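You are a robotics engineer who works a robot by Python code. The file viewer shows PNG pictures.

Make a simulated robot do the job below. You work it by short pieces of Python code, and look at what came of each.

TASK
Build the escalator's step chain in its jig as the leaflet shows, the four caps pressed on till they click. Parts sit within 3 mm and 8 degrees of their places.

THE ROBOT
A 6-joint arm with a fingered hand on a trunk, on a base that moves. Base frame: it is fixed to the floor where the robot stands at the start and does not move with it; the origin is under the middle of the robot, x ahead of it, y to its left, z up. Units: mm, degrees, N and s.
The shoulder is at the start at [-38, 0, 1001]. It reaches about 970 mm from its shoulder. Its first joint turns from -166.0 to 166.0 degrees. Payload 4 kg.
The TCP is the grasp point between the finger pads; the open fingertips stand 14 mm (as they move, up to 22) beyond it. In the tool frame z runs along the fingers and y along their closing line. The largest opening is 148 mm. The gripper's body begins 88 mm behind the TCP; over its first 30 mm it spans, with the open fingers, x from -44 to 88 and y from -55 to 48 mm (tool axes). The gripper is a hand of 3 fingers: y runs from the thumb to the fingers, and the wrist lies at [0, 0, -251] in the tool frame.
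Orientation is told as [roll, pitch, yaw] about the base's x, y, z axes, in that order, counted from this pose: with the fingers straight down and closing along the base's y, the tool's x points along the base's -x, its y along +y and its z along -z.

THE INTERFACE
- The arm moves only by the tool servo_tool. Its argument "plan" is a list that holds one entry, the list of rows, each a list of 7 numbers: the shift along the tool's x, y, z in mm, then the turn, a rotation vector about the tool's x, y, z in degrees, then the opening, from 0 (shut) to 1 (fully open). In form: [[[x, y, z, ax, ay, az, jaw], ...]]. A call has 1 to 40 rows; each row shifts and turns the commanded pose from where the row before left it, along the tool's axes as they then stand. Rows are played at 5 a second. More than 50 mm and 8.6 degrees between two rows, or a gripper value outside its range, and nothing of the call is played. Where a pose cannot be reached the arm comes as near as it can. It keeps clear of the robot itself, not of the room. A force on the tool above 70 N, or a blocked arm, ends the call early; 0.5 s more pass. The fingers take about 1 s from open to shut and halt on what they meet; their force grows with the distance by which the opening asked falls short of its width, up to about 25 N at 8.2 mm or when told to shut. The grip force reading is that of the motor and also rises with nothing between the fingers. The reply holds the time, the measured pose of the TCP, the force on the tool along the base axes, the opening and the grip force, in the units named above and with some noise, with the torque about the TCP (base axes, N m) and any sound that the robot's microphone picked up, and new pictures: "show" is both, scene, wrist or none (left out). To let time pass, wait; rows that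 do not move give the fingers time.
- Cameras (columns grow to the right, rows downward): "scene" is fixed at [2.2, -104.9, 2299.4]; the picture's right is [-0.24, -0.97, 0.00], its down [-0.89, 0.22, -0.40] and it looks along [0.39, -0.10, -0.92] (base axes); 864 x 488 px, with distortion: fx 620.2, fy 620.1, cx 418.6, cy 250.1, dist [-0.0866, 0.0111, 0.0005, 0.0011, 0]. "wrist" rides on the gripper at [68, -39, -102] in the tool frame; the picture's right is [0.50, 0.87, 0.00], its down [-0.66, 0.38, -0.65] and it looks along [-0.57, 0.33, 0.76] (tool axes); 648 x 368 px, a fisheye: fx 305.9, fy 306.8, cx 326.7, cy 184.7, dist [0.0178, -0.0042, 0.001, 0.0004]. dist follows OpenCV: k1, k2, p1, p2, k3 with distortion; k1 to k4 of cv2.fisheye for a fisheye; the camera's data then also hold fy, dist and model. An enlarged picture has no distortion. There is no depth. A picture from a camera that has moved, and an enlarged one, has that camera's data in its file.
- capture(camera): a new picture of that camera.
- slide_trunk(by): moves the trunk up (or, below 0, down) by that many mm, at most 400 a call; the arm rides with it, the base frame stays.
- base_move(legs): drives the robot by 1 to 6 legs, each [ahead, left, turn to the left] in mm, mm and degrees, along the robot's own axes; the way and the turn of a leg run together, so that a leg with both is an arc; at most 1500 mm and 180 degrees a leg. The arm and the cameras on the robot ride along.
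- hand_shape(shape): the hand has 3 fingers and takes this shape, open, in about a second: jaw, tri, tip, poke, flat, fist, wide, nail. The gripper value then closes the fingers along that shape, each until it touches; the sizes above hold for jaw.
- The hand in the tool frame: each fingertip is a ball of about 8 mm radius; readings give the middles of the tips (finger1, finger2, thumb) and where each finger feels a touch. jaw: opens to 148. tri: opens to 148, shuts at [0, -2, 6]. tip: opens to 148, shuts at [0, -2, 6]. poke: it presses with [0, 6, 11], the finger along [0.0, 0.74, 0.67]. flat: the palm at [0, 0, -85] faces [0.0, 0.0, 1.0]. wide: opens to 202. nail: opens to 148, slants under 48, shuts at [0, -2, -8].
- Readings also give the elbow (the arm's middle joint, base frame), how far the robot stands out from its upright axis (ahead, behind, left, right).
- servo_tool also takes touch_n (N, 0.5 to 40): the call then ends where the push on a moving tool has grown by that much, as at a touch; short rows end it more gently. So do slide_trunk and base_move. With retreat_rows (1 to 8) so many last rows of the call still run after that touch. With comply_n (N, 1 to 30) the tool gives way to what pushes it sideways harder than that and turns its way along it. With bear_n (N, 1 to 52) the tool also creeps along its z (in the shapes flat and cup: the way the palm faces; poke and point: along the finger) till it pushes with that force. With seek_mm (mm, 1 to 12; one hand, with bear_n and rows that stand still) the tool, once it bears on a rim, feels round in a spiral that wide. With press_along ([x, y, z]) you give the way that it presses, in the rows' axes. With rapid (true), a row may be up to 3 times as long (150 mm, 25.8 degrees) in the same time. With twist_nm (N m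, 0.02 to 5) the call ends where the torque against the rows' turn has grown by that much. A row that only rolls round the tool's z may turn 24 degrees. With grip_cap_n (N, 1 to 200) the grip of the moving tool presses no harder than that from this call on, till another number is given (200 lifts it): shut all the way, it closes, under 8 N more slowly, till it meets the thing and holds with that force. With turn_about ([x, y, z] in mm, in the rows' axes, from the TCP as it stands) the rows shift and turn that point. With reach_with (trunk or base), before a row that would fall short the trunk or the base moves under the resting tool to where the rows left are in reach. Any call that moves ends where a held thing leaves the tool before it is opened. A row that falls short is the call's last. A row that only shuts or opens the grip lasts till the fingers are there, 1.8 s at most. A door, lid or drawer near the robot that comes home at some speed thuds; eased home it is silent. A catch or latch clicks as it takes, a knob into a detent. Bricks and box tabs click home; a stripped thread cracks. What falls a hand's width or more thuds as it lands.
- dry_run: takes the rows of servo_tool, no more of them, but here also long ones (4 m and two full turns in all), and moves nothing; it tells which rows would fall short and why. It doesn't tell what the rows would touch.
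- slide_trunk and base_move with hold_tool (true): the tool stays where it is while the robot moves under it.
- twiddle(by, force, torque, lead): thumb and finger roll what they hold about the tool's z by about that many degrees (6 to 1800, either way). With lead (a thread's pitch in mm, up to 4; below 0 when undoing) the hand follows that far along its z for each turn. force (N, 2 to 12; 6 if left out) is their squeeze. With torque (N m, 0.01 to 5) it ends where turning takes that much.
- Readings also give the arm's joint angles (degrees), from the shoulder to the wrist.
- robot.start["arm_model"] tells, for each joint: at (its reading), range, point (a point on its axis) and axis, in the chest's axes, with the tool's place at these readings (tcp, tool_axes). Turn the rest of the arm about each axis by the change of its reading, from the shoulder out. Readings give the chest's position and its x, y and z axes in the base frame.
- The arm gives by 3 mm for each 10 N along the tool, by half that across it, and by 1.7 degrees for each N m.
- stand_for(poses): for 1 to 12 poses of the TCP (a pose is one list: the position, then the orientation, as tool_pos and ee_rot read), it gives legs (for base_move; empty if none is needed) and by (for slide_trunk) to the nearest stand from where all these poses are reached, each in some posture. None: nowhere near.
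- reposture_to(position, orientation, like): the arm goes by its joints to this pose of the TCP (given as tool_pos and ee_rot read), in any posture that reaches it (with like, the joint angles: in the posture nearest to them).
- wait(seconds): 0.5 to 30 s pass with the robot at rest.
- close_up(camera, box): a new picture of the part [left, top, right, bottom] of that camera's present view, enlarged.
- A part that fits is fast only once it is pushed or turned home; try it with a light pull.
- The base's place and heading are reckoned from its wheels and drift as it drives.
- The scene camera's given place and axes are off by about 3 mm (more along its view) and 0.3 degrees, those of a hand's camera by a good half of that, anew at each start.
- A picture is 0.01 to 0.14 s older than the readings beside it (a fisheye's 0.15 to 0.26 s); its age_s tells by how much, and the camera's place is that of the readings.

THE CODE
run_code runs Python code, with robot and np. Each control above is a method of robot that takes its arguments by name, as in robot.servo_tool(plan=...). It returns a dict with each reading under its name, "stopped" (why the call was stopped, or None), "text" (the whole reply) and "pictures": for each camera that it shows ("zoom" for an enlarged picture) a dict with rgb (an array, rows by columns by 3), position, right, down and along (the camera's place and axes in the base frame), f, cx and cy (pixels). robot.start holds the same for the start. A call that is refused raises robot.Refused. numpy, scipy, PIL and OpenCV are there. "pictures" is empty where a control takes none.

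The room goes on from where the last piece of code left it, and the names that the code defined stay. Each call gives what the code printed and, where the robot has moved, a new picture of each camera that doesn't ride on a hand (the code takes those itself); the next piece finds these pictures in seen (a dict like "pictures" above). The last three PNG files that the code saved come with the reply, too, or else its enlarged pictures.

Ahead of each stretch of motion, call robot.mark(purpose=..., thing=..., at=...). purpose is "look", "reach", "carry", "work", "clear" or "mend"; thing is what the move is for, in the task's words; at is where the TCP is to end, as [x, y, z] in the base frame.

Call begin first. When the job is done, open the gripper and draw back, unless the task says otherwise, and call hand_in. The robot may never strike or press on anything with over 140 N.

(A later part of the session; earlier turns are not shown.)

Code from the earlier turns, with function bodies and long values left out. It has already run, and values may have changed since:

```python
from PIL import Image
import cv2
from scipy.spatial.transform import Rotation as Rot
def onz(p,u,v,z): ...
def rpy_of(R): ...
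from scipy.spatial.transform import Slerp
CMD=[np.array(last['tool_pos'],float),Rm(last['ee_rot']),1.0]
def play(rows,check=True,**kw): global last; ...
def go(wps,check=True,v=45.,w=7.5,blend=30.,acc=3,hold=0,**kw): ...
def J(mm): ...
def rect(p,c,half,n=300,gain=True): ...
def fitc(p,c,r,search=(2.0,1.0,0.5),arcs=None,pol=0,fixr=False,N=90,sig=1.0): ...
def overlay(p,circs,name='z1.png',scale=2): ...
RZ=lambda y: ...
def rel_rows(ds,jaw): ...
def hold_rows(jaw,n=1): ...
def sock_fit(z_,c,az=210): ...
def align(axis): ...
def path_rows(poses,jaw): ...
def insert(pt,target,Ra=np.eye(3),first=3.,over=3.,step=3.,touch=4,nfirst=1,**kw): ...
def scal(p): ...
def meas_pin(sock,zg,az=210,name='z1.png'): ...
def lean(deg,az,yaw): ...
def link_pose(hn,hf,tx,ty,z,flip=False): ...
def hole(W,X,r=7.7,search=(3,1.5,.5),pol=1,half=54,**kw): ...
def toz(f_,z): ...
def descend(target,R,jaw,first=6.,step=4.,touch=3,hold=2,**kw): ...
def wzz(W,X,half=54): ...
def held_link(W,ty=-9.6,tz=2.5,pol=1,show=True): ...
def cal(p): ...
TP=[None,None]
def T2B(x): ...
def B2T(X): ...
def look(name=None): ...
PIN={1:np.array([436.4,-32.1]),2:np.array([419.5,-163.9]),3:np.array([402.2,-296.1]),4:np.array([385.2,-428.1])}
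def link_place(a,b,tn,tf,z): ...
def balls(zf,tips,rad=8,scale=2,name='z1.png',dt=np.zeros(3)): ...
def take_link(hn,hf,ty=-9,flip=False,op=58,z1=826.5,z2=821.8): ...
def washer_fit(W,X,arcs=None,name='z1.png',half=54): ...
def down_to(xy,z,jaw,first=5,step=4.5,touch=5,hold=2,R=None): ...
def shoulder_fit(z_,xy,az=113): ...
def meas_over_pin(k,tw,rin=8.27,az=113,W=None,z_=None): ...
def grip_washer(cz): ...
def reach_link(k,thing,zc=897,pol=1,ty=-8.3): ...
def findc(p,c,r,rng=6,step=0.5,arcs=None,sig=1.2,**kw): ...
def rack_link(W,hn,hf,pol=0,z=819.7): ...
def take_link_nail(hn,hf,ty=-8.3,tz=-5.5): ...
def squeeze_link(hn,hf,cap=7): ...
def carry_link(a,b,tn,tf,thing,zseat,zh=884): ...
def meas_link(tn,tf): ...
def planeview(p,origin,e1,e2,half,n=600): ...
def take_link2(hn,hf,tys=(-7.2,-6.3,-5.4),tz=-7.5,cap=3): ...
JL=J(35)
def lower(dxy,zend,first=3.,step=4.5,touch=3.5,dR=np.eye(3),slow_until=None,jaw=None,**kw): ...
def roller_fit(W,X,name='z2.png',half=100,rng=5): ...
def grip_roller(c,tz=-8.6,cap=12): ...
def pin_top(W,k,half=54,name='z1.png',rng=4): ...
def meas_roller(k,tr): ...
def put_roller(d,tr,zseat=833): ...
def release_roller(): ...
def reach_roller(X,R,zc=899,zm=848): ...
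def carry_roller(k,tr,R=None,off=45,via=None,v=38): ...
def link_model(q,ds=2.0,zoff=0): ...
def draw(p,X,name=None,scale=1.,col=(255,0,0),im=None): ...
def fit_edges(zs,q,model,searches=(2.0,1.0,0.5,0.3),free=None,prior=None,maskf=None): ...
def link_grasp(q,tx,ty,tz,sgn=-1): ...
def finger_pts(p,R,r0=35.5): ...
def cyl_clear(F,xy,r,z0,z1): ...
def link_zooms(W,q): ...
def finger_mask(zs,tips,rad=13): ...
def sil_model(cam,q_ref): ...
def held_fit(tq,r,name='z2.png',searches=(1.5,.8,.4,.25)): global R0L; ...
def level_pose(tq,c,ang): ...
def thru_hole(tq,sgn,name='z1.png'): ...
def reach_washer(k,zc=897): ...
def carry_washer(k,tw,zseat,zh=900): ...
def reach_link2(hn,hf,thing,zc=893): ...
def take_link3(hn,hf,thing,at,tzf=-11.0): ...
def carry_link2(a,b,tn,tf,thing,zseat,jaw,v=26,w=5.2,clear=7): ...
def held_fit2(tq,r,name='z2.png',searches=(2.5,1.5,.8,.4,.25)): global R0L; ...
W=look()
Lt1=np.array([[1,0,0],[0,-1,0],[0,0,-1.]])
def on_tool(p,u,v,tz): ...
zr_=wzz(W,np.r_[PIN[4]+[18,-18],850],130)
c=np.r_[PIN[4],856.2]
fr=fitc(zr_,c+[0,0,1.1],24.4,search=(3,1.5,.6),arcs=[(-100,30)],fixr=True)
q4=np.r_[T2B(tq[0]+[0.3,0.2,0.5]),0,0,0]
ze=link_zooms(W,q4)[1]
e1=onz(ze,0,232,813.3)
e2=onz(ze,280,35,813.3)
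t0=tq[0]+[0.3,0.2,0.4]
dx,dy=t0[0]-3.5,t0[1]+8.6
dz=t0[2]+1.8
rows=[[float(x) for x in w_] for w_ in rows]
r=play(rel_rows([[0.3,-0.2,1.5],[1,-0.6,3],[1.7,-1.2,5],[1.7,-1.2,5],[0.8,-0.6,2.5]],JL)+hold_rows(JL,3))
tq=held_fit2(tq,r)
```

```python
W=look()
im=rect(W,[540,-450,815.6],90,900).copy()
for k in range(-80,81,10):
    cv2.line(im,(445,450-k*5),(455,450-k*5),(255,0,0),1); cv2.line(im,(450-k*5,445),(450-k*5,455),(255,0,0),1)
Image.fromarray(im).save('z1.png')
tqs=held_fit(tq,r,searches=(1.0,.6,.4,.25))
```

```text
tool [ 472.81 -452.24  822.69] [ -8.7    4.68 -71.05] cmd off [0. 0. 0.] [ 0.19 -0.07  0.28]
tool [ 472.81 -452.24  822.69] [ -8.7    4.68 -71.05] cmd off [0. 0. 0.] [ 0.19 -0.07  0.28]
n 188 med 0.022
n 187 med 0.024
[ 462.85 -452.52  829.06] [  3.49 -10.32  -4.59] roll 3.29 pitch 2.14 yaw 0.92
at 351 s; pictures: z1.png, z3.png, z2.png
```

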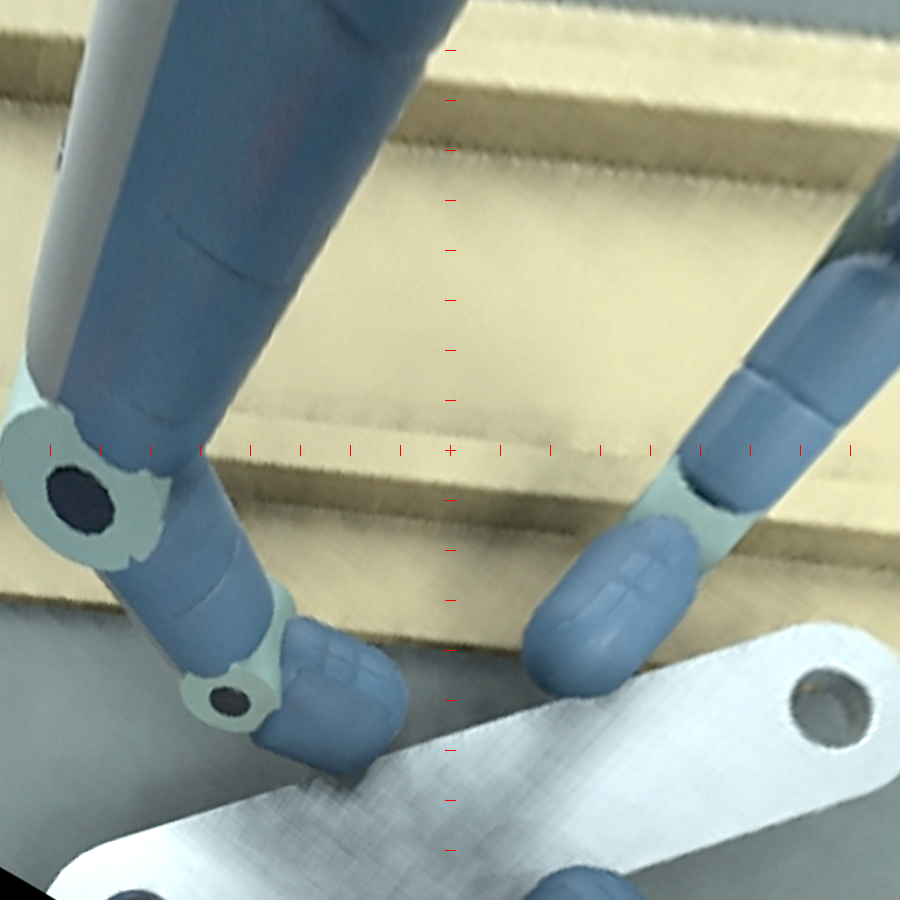

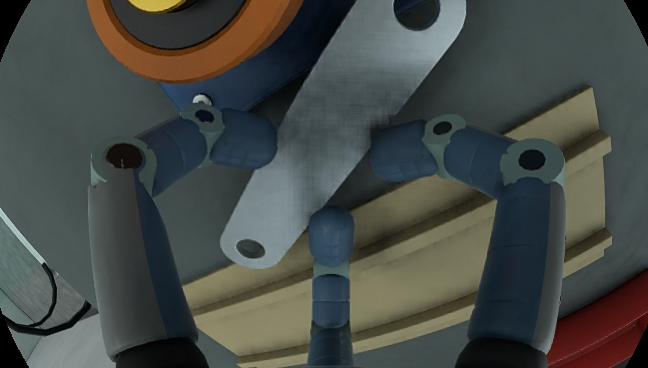

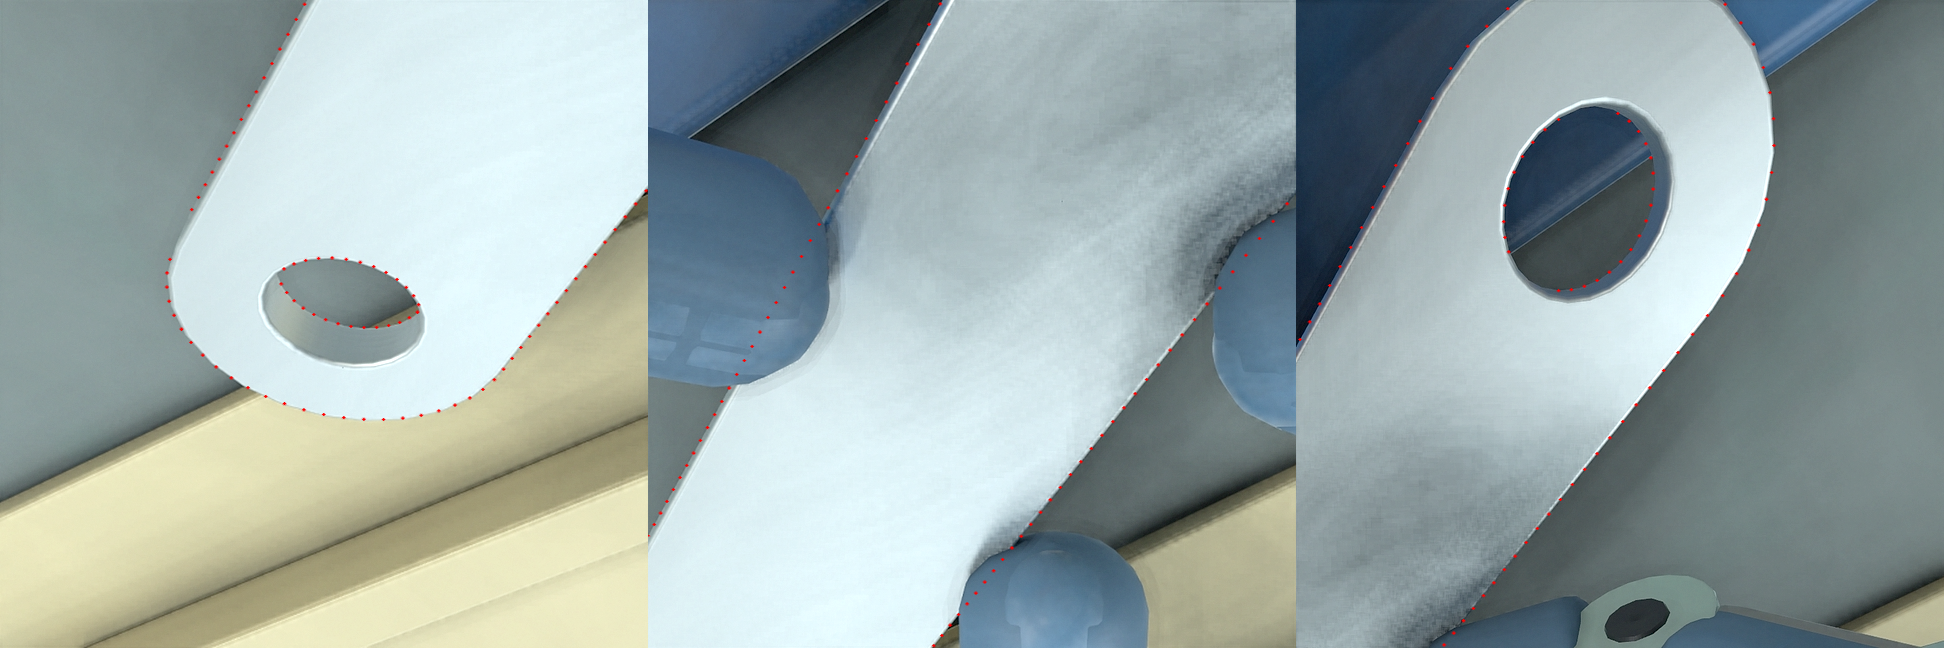

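```python
robot.mark(purpose='mend',thing='light link',at=[548,-452,816])
tq=tqs
pS,RS=level_pose(tq,[538.7,-450,827],84.7); print(pS,rpy_of(RS))
r=go([((CMD[0]+pS)/2+[0,0,3],Slerp([0,1],Rot.from_matrix([CMD[1],RS]))([0.55]).as_matrix()[0],JL),(pS,RS,JL)],hold=2,v=10,w=2.6,acc=3,blend=30); print(r['fingertips'],r.get('touch'),r.get('mean force'))
assert not r['stopped']
tq=held_fit(tq,r,searches=(1.5,.8,.4,.25))
im=rect(W:=look(),[538,-450,815.6],110,880).copy()
cl=T2B(tq[0]); dl=TP[1]@tq[1][:,0]
for s in np.arange(-110,111,5):
    X=cl+dl*s; cv2.circle(im,(int(440-(X[1]+450)*4),int(440-(X[0]-538)*4)),2,(255,0,0),-1)
Image.fromarray(im).save('z1.png')
```

```text
[ 548.46 -454.07  821.7 ] [ -3.26   2.18 -94.51]
t 353.8 stop=None pos [548.8, -451.8, 820.9] rot [-3.1, 2.4, -94.2] err [ 0.34  2.27 -0.81] [ 0.21 -0.17  0.31] F [0.0, -0.1, -1.8] gap 43.8 grip 7.4 
[[22.3, 13.1, -9.6], [-21.3, 13.5, -9.9], [-0.2, -32.2, -8.1]] [[21.0, 8.0, -2.2], [-19.1, 5.6, -1.7], [-2.9, -27.3, -0.1]] [-0.15, 0.1, -2.25]
tool [ 548.77 -453.62  818.99] [ -3.17   2.45 -94.12] cmd off [ 0.31  0.45 -2.71] [ 0.26 -0.11  0.39]
n 190 med 0.022
n 190 med 0.022
[ 538.61 -449.56  824.39] [  3.55 -10.7   -4.67] roll 2.38 pitch 2.88 yaw 0.8
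tool [ 548.77 -453.62  818.99] [ -3.17   2.45 -94.12] cmd off [0. 0. 0.] [ 0.26 -0.11  0.39]
at 354 s; pictures: scene, z3.png, z2.png, z1.png
```

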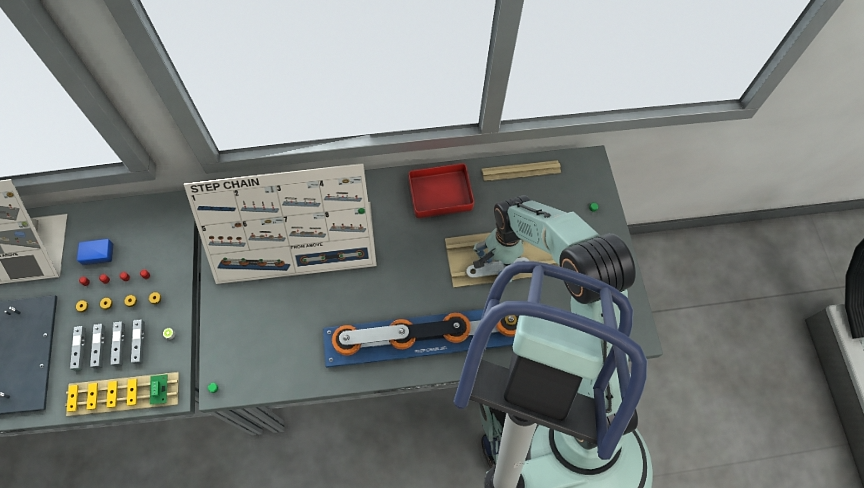

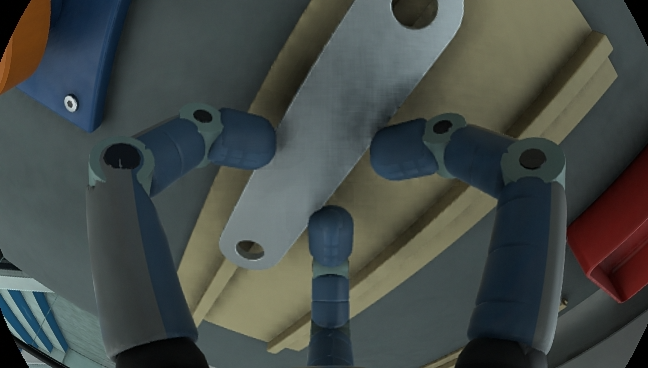

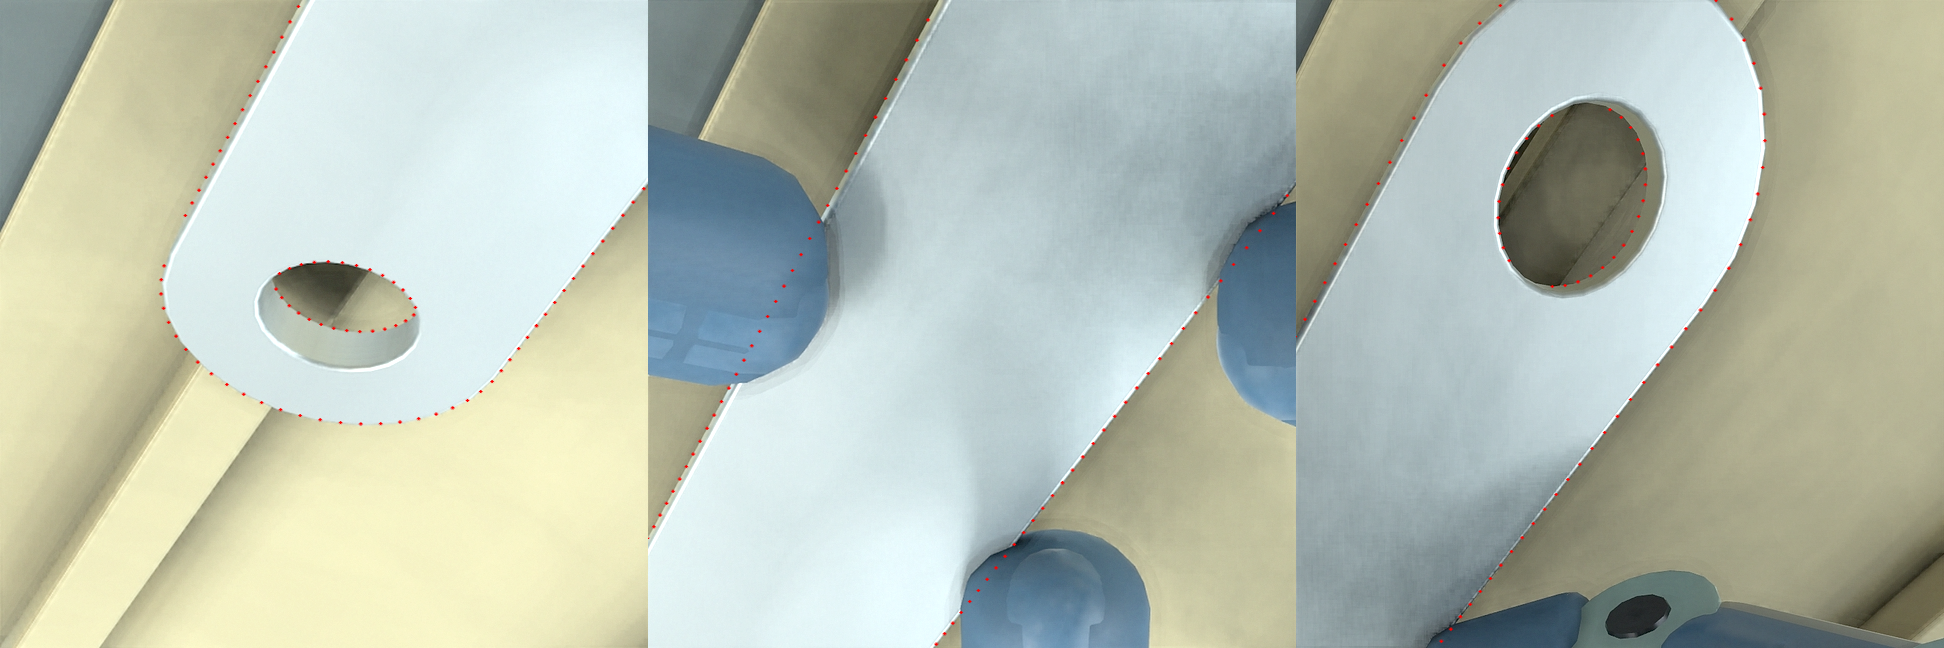

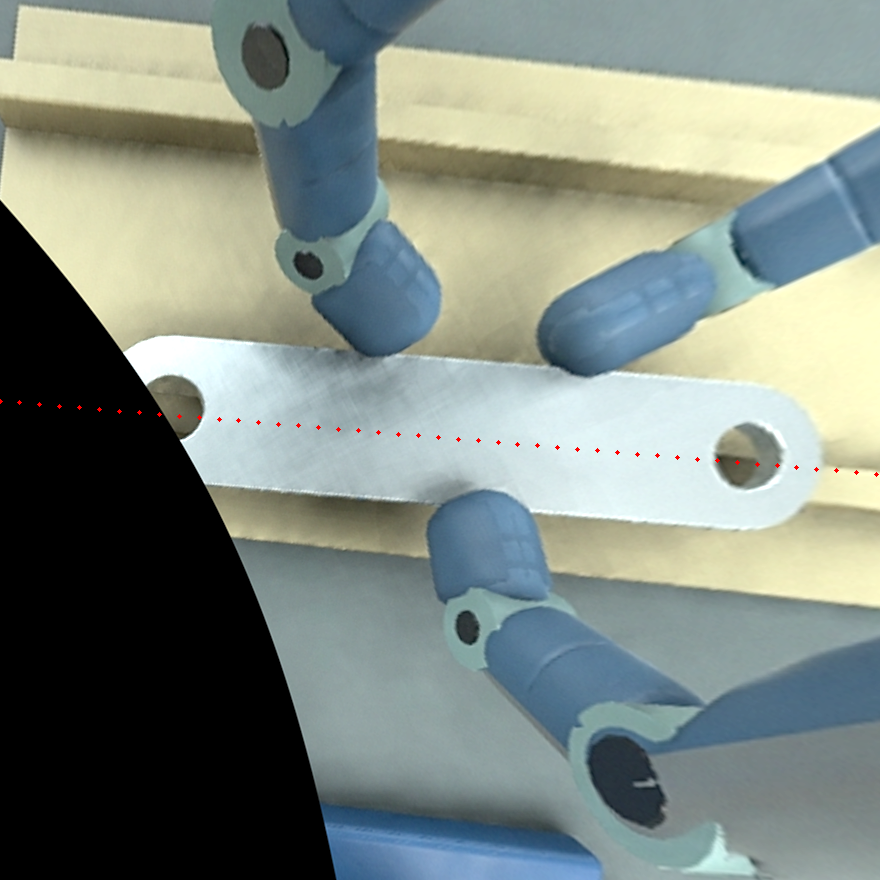

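```python
pS,RS=level_pose(tq,[537.1,-449.6,T2B(tq[0])[2]],83.7); dR=RS@TP[1].T; dxy=(pS-CMD[0])[:2]; print(dxy,Rot.from_matrix(dR).as_rotvec(degrees=True))
r=lower(dxy,CMD[0][2]-7,first=1.5,step=2,slow_until=0,jaw=JL,touch=2.2,dR=dR)
r=play(hold_rows(J(56),3)); print(r['fingertips'],r.get('touch'))
tq=held_fit((tq[0]+[0,1.5,0],tq[1]),r,searches=(2.5,1.5,.8,.4,.25))
RLk=TP[1]@tq[1]; print('tilt',np.degrees(np.arccos(RLk[2,2])))
```

```text
[-1.54 -0.28] [ 0.38 -0.86 -1.55]
t 355.1 stop=stopped in row 3: the force on the tool changed by as much as was asked; the commanded pose now lies on the row's line, as far along as the tool got pos [547.3, -452.8, 817.1] rot [-2.5, 2.8, -95.5] err [0.08 1.1  5.11] [0.17 0.05 0.53] F [0.5, -0.2, -2.2] gap 43.9 grip 7.1 
[[21.5, 13.0, -10.1], [-21.3, 13.5, -9.9], [-0.2, -32.2, -8.1]] [[19.7, 7.4, -2.5], [-19.5, 6.9, -1.5], [-3.3, -26.9, -0.3]]
t 356.7 stop=None pos [547.3, -452.8, 817.1] rot [-2.6, 2.7, -95.5] err [0.08 1.1  0.  ] [0.08 0.16 0.54] F [-0.6, -0.4, -0.7] gap 55.8 grip 0.0 
[[31.6, 18.6, -4.0], [-30.7, 16.8, -3.9], [0.2, -36.9, -3.8]] None
tool [ 546.35 -453.79  816.43] [ -2.53   2.85 -95.54] cmd off [-0.87  0.11 -0.67] [0.22 0.07 0.5 ]
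n 215 med 0.021
n 216 med 0.021
[ 536.32 -449.53  821.65] [  3.53 -10.61  -4.59] roll 2.35 pitch 2.91 yaw 0.8
tilt 1.351224852305809
at 357 s; pictures: scene, z3.png, z2.png
```

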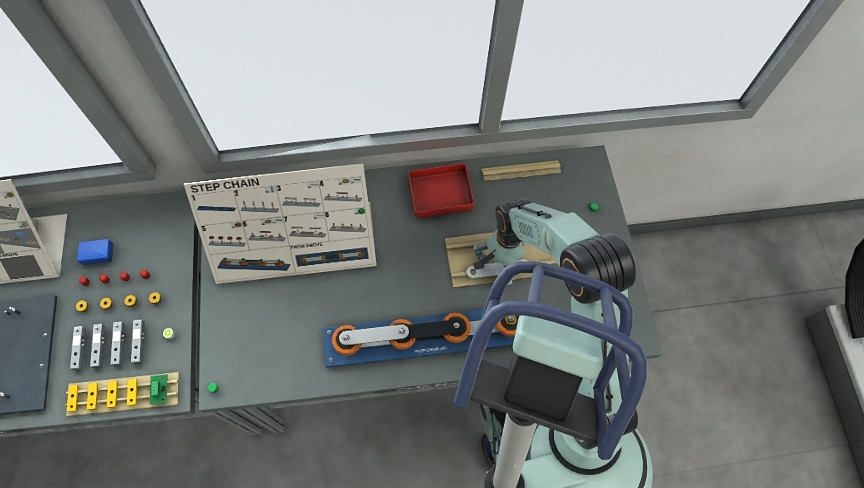

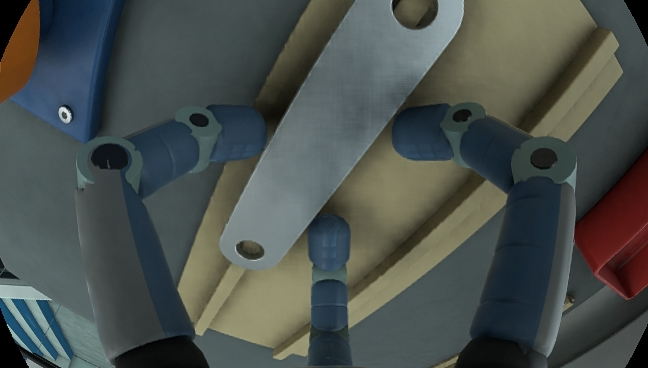

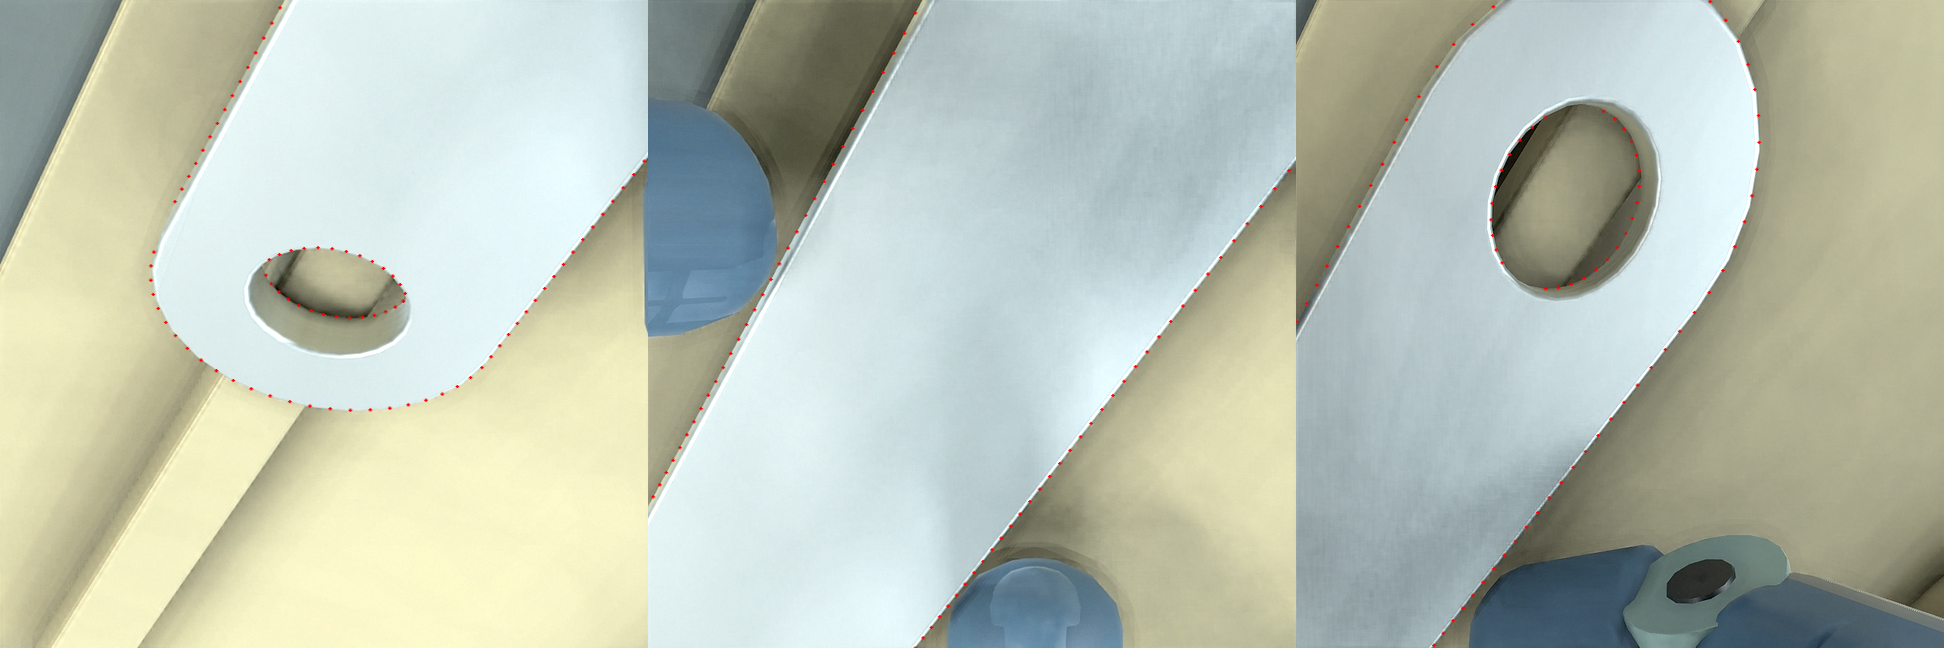

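```python
cl=T2B(tq[0]); dl=TP[1]@tq[1][:,0]; ang=np.degrees(np.arctan2(dl[1],dl[0])); Rn_true=RZ(ang-180)
Rn=Rn_true@TP[1].T@CMD[1]
P=lambda tz: cl-Rn_true@np.array([1.0,-8.5,tz])
poses=[(P(-5.5),Rn),(P(-8.5),Rn),(P(-11.5),Rn),(P(-13.7),Rn),(P(-15.7),Rn)]
rows=path_rows(poses,J(56)); rows[2][6]=J(55); rows[3][6]=J(51); rows[4][6]=J(47); rows+=hold_rows(J(47),1)+hold_rows(JL,4)
r=play(rows,grip_cap_n=6.8); print(r['fingertips'],r.get('touch'),r.get('mean force'))
tq=held_fit((np.array([1.0,-8.8,-15.3]),Lt1),r,searches=(2.5,1.5,.8,.4,.25))
assert r['grasp_force']>5 and all(t is not None for t in r['touch']) and tq[0][2]<-13
robot.mark(purpose='carry',thing='light link',at=[405,-364,853])
r=play(rel_rows([[0,0,2],[0,0,4],[0,0,6],[0,0,5],[0,0,3]],JL)+hold_rows(JL,2)); print(r['fingertips'],r.get('touch'),r.get('mean force'))
tq=held_fit(tq,r,searches=(2.5,1.5,.8,.4,.25))
```

```text
t 359.3 stop=None pos [546.1, -450.2, 804.8] rot [0.1, 0.0, -96.2] err [ 1.44  1.24 -1.15] [ 0.19 -0.    0.51] F [0.3, -0.2, -0.3] gap 30.9 grip 2.0 
[[18.1, 10.5, -10.1], [-18.5, 11.0, -9.9], [0.5, -23.1, -9.0]] [[18.2, 4.8, -12.0], [-17.2, 4.6, -12.1], [0.9, -22.1, -16.1]] [0.05, 0.02, 0.47]
tool [ 545.38 -450.11  805.38] [  0.04   0.04 -96.31] cmd off [ 0.72  1.33 -0.57] [0.24 0.05 0.4 ]
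n 97 med 0.037
n 95 med 0.044
[ 536.45 -446.5   818.82] [  2.61  -9.26 -13.45] roll -2.73 pitch 1.86 yaw 0.35
Traceback (most recent call last):
  File "code187", line 9, in <module>
    assert r['grasp_force']>5 and all(t is not None for t in r['touch']) and tq[0][2]<-13
           ^^^^^^^^^^^^^^^^^^^^^^^^^^^^^^^^^^^^^^^^^^^^^^^^^^^^^^^^^^^^^^^^^^^^^^^^^^^^^^
AssertionError
at 359 s; pictures: scene, z3.png, z2.png
```

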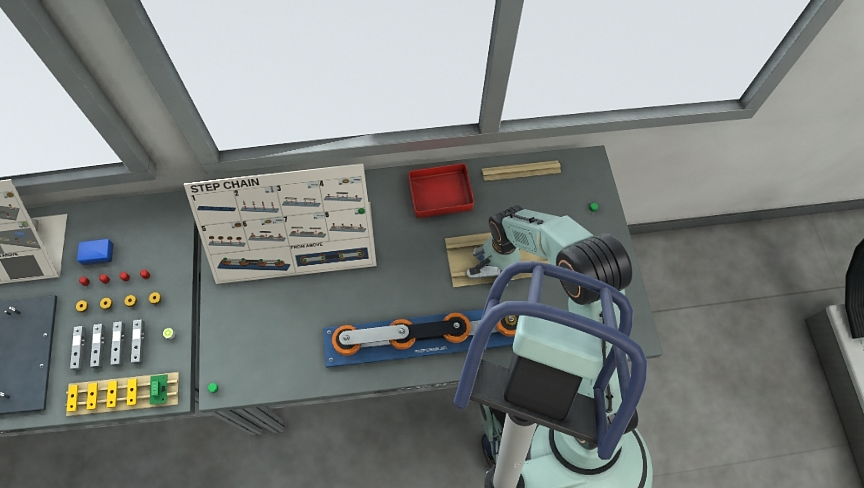

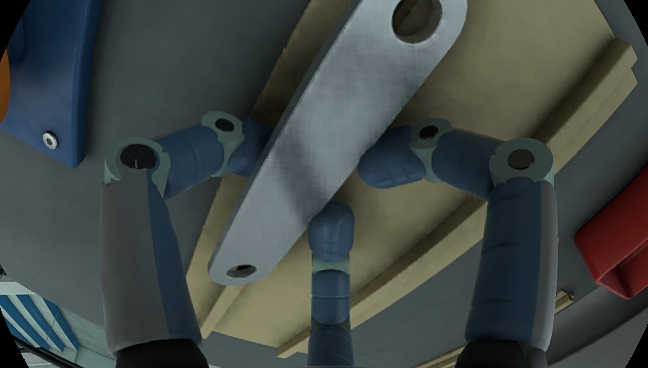

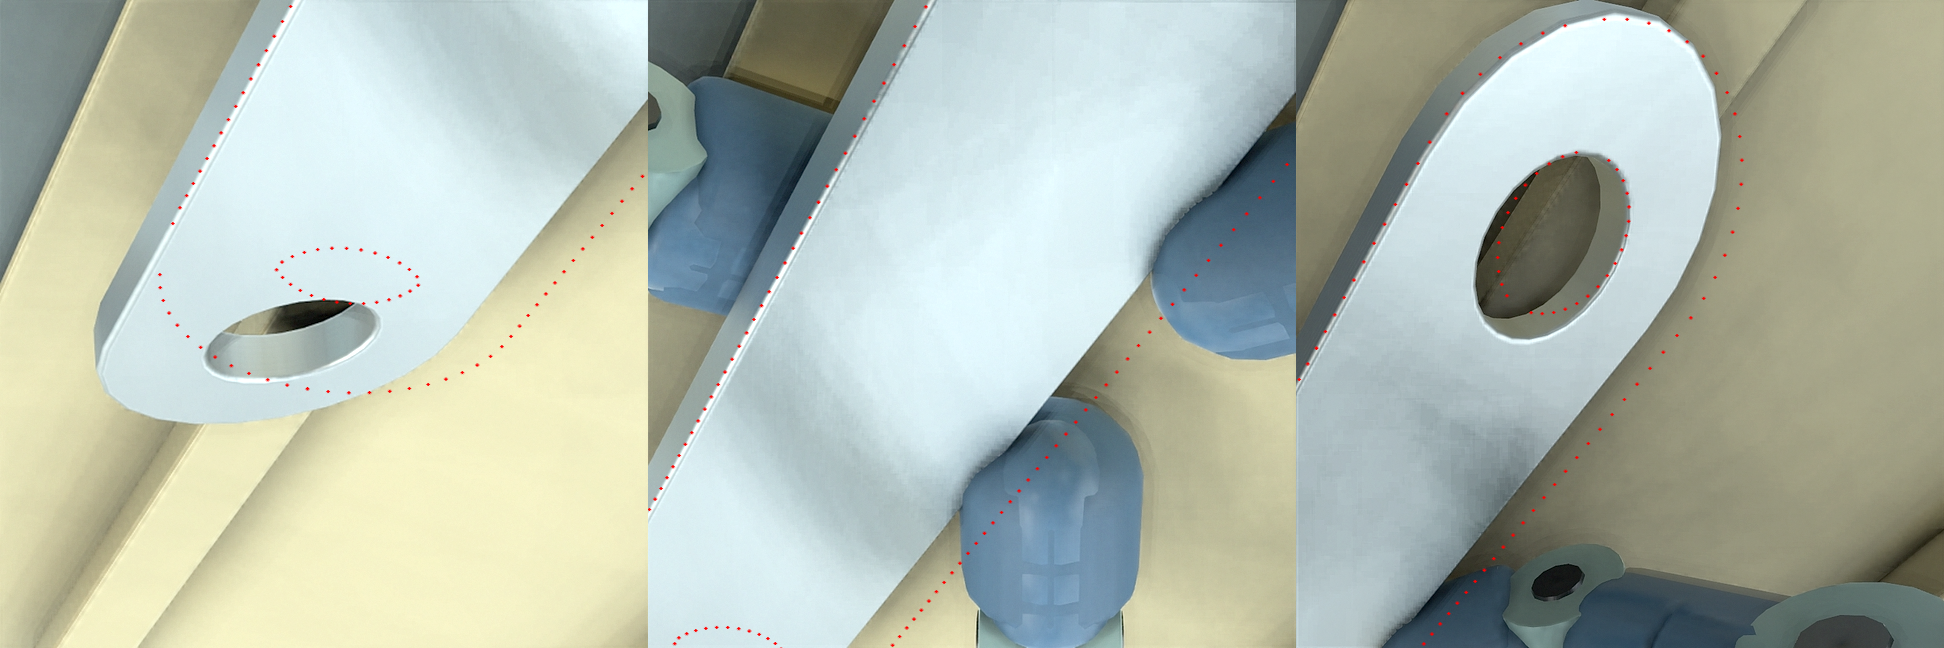

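```python
rows=[[0,0,0,0,0,0,J(41)],[0,0,0,0,0,0,J(46)],[0,0,-1.0,0,0,0,J(50)],[0,0,-1.6,0,0,0,J(50)],[0,0,0,0,0,0,J(50)]]
r=play(rows,grip_cap_n=3); print(r['fingertips'],r.get('touch'),r.get('mean force'))
tq=held_fit((np.array([1.0,-9.2,-13.2]),Lt1),r,searches=(2.5,1.5,.8,.4,.25))
```

```text
t 361.4 stop=None pos [545.0, -449.4, 807.1] rot [0.1, 0.0, -96.2] err [-0.38  0.7  -0.88] [ 0.19 -0.    0.51] F [-1.1, -0.2, -0.3] gap 50.2 grip 0.0 
[[29.4, 16.5, -7.2], [-28.9, 16.5, -7.4], [0.2, -34.0, -6.3]] [None, None, [0.1, -26.2, -6.2]] None
tool [ 545.65 -451.03  807.35] [  0.01   0.04 -96.36] cmd off [ 0.28 -0.93 -0.62] [0.25 0.09 0.35]
n 200 med 0.026
n 200 med 0.02
[ 536.32 -449.44  820.43] [  0.55  -9.45 -13.08] roll -5.11 pitch 0.18 yaw 0.29
at 362 s; pictures: scene, z3.png, z2.png
```

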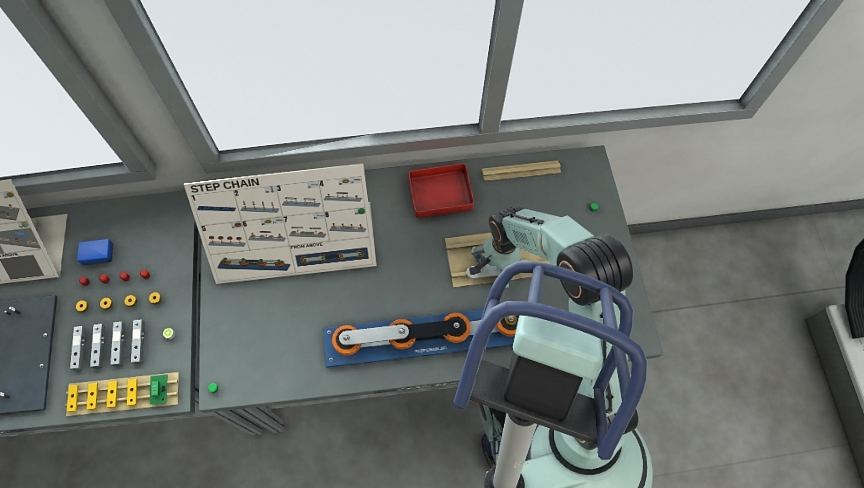

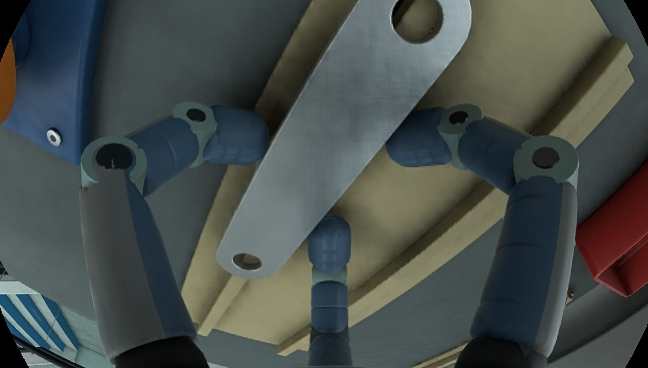

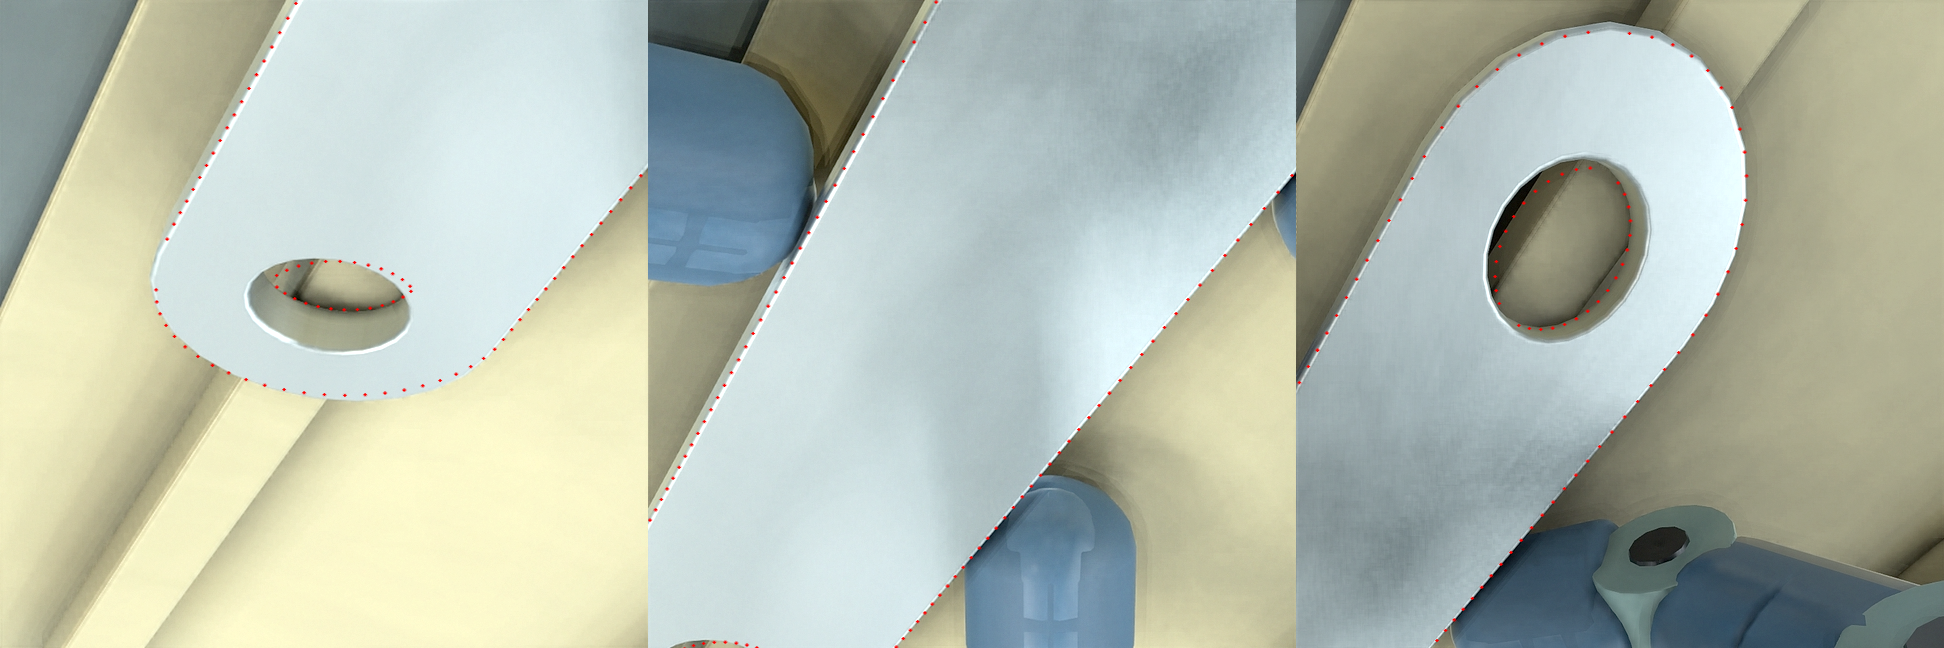

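```python
tq=held_fit2((np.array([0.6,-10.2,-13.9]),Lt1),r,searches=(1,.5,.3))
up=float(np.clip(-12.7-tq[0][2],0.3,2)); print('up',up)
r=play([[0,-0.8,-up,0,0,0,J(50)],[0,0,0,0,0,0,J(45)]]+hold_rows(JL,4),grip_cap_n=6.8); print(r['fingertips'],r.get('touch'),r.get('mean force'))
tq=held_fit2((np.array([0.6,-9.2,-13.0]),Lt1),r,searches=(1.5,.8,.4,.25))
assert r['grasp_force']>5 and all(t is not None for t in r['touch']) and r['finger_gap']>41 and abs(tq[1][2,1])<0.12
robot.mark(purpose='carry',thing='light link',at=[405,-364,856])
r=play(rel_rows([[0,0,2],[0,0,4],[0,0,6],[0,0,5],[0,0,3]],JL)+hold_rows(JL,2)); print(r['fingertips'],r.get('touch'),r.get('mean force'))
tq=held_fit2(tq,r,searches=(1.5,.8,.4,.25))
```

```text
tool [ 545.65 -451.03  807.35] [  0.     0.04 -96.36] cmd off [-0.  0.  0.] [0.24 0.09 0.35]
n 241 med 0.036
[ 535.44 -449.28  820.44] [  0.62 -10.34 -13.09] roll -1.39 pitch 0.12 yaw 0.3
up 0.38954902813685877
t 363.1 stop=None pos [545.5, -449.9, 807.9] rot [0.1, 0.0, -96.2] err [0.64 1.03 0.16] [ 0.19 -0.    0.51] F [-0.3, -0.4, 0.0] gap 44.6 grip 6.7 
[[22.9, 15.0, -9.7], [-22.3, 14.5, -8.9], [-0.7, -30.5, -7.9]] [[23.2, 8.8, -9.3], [-22.4, 9.4, -8.8], [0.0, -25.4, -8.6]] [0.25, -0.08, -0.14]
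tool [ 544.62 -450.77  808.23] [  0.05   0.   -96.29] cmd off [-0.24  0.16  0.48] [0.2  0.05 0.42]
n 217 med 0.033
[ 535.99 -449.34  820.99] [  0.48  -8.73 -12.77] roll -1.41 pitch 0.16 yaw 0.02
t 364.6 stop=None pos [544.5, -450.8, 828.0] rot [0.1, 0.0, -96.2] err [-0.12 -0.03 -0.23] [ 0.19 -0.    0.51] F [-0.7, 0.4, -0.7] gap 44.6 grip 6.9 
[[23.3, 14.3, -9.3], [-23.2, 13.7, -9.4], [-0.7, -30.5, -7.9]] [[23.2, 7.3, -8.9], [-22.6, 8.1, -8.8], [-0.1, -26.4, -7.3]] [0.2, -0.34, -2.07]
tool [ 544.99 -450.88  827.87] [  0.07   0.07 -96.35] cmd off [ 0.37 -0.1  -0.36] [0.27 0.02 0.37]
n 219 med 0.041
[ 535.86 -449.38  840.36] [  0.49  -9.22 -12.51] roll -1.21 pitch 0.18 yaw -0.01
at 365 s; pictures: scene, z3.png, z2.png
```

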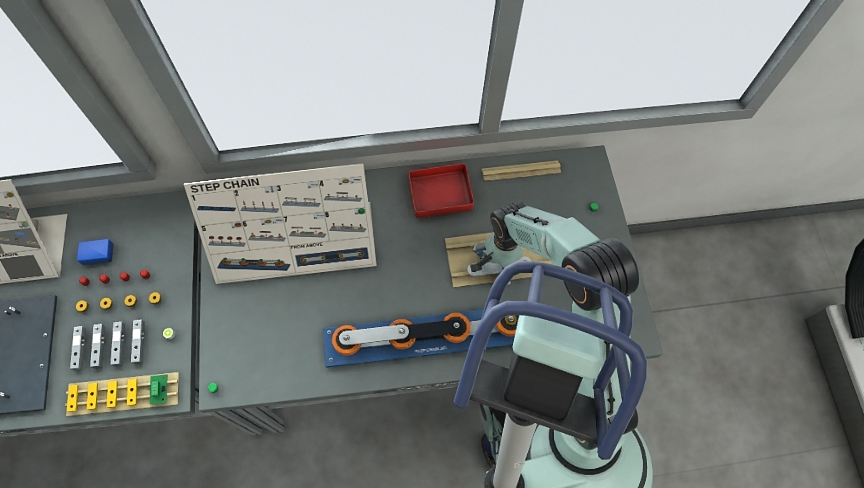

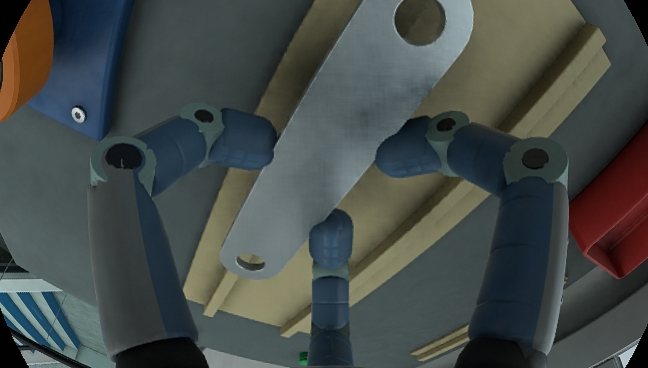

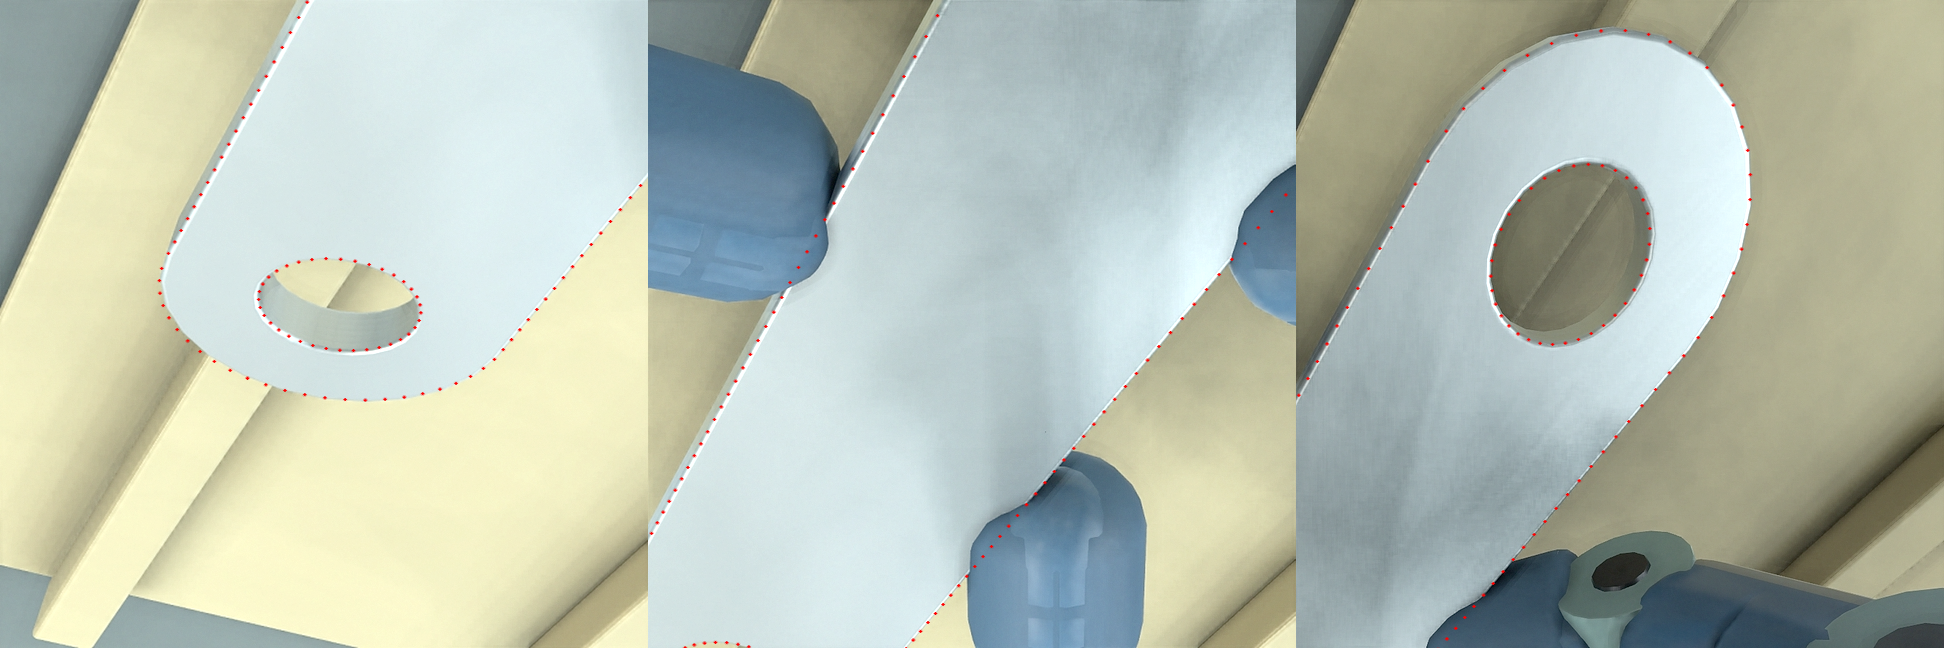

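```python
cm=(PIN[3]+PIN[4])/2
tq[1][:]=Lt1
pS,RS=level_pose(tq,[*cm,888.5],82.55); print(pS,rpy_of(RS))
r=go([(np.r_[(CMD[0]*0.85+pS*0.15)[:2],pS[2]+6],RS,JL),(pS+[0,0,5],RS,JL),(pS,RS,JL)],hold=3,v=16,w=3,acc=3,blend=18); print(r['fingertips'],r.get('touch'),r.get('mean force'))
assert not r['stopped']
W,zn,zf,fn,ff=meas_link(np.array([67.0,-9.2,-12.4]),np.array([-66.1,-9.2,-12.4]))
print('link dir',np.degrees(np.arctan2(*(fn['c']-ff['c'])[1::-1])))
```

```text
[ 405.23 -364.23  875.99] [  0.     0.   -97.45]
t 368.3 stop=None pos [406.1, -364.2, 875.6] rot [-0.2, -0.1, -97.2] err [ 0.87  0.03 -0.39] [-0.07  0.21  0.25] F [0.6, 0.3, -1.8] gap 43.7 grip 7.3 
[[20.7, 14.7, -9.6], [-20.9, 13.7, -9.9], [-0.7, -30.5, -7.9]] [[20.4, 8.5, -9.0], [-20.9, 7.4, -8.6], [0.5, -26.8, -7.8]] [-0.15, -0.02, -1.86]
tool [ 404.77 -365.06  876.97] [ -0.2    0.08 -97.18] cmd off [-0.45 -0.84  0.98] [0.1  0.19 0.27]
[ 404.25 -297.25  889.5 ] [ 67.24  -9.03 -12.4 ] 15.7 0.92
[ 387.69 -429.92  889.32] [-66.47  -8.89 -12.4 ] 15.5 0.97
pitch 133.70403444789378
link dir 82.88411294105295
at 368 s; pictures: scene, z3.png, z2.png
```

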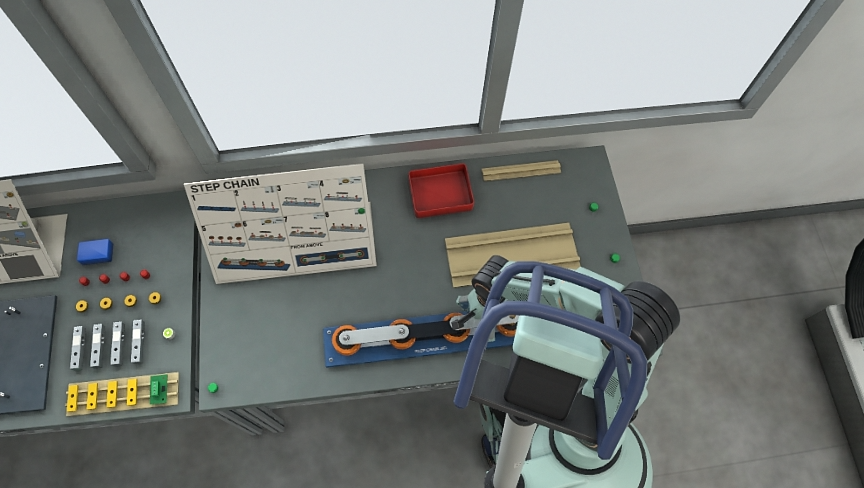

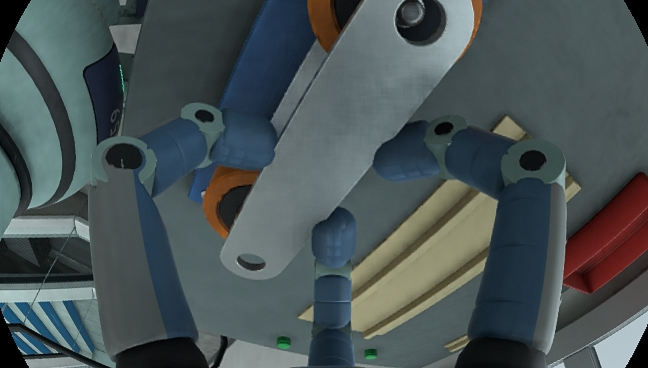

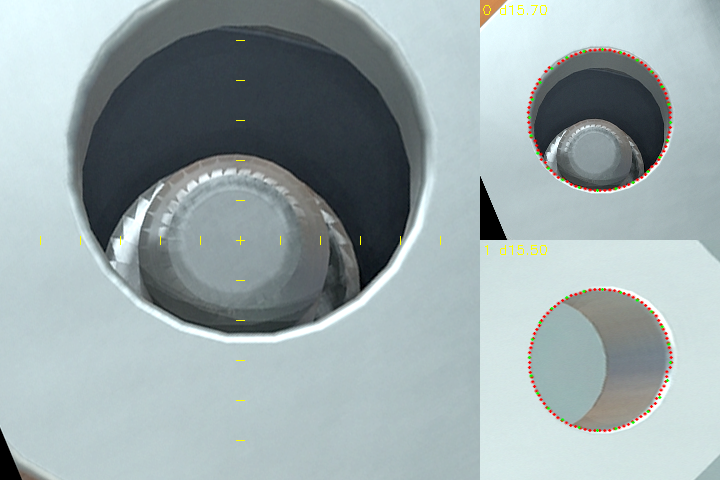

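```python
r=lower([-0.35,0.25],853,first=2,slow_until=900,jaw=JL,touch=3.5,dR=Rot.from_rotvec([0,0,-0.3],degrees=True).as_matrix())
W=look('z3.png')
za=wzz(W,np.r_[PIN[3],870],60); zb=wzz(W,np.r_[PIN[4],870],40); Image.fromarray(np.hstack([za['rgb'],zb['rgb']])).save('z1.png')
```

```text
t 370.3 stop=stopped in row 7: the force on the tool changed by as much as was asked; the commanded pose now lies on the row's line, as far along as the tool got pos [405.3, -364.0, 856.2] rot [-0.2, -0.1, -97.3] err [0.88 0.81 3.2 ] [-0.07  0.21  0.45] F [-0.6, 0.3, -0.8] gap 43.8 grip 6.6 
[[21.2, 14.4, -9.7], [-20.7, 15.5, -10.0], [-0.7, -30.5, -7.9]] [[20.9, 7.7, -10.0], [-20.7, 8.2, -10.1], [-0.2, -26.5, -7.7]]
tool [ 405.35 -364.76  854.98] [ -0.25   0.05 -97.29] cmd off [ 0.93  0.05 -1.22] [0.08 0.24 0.46]
at 370 s; pictures: scene, z3.png, z1.png
```

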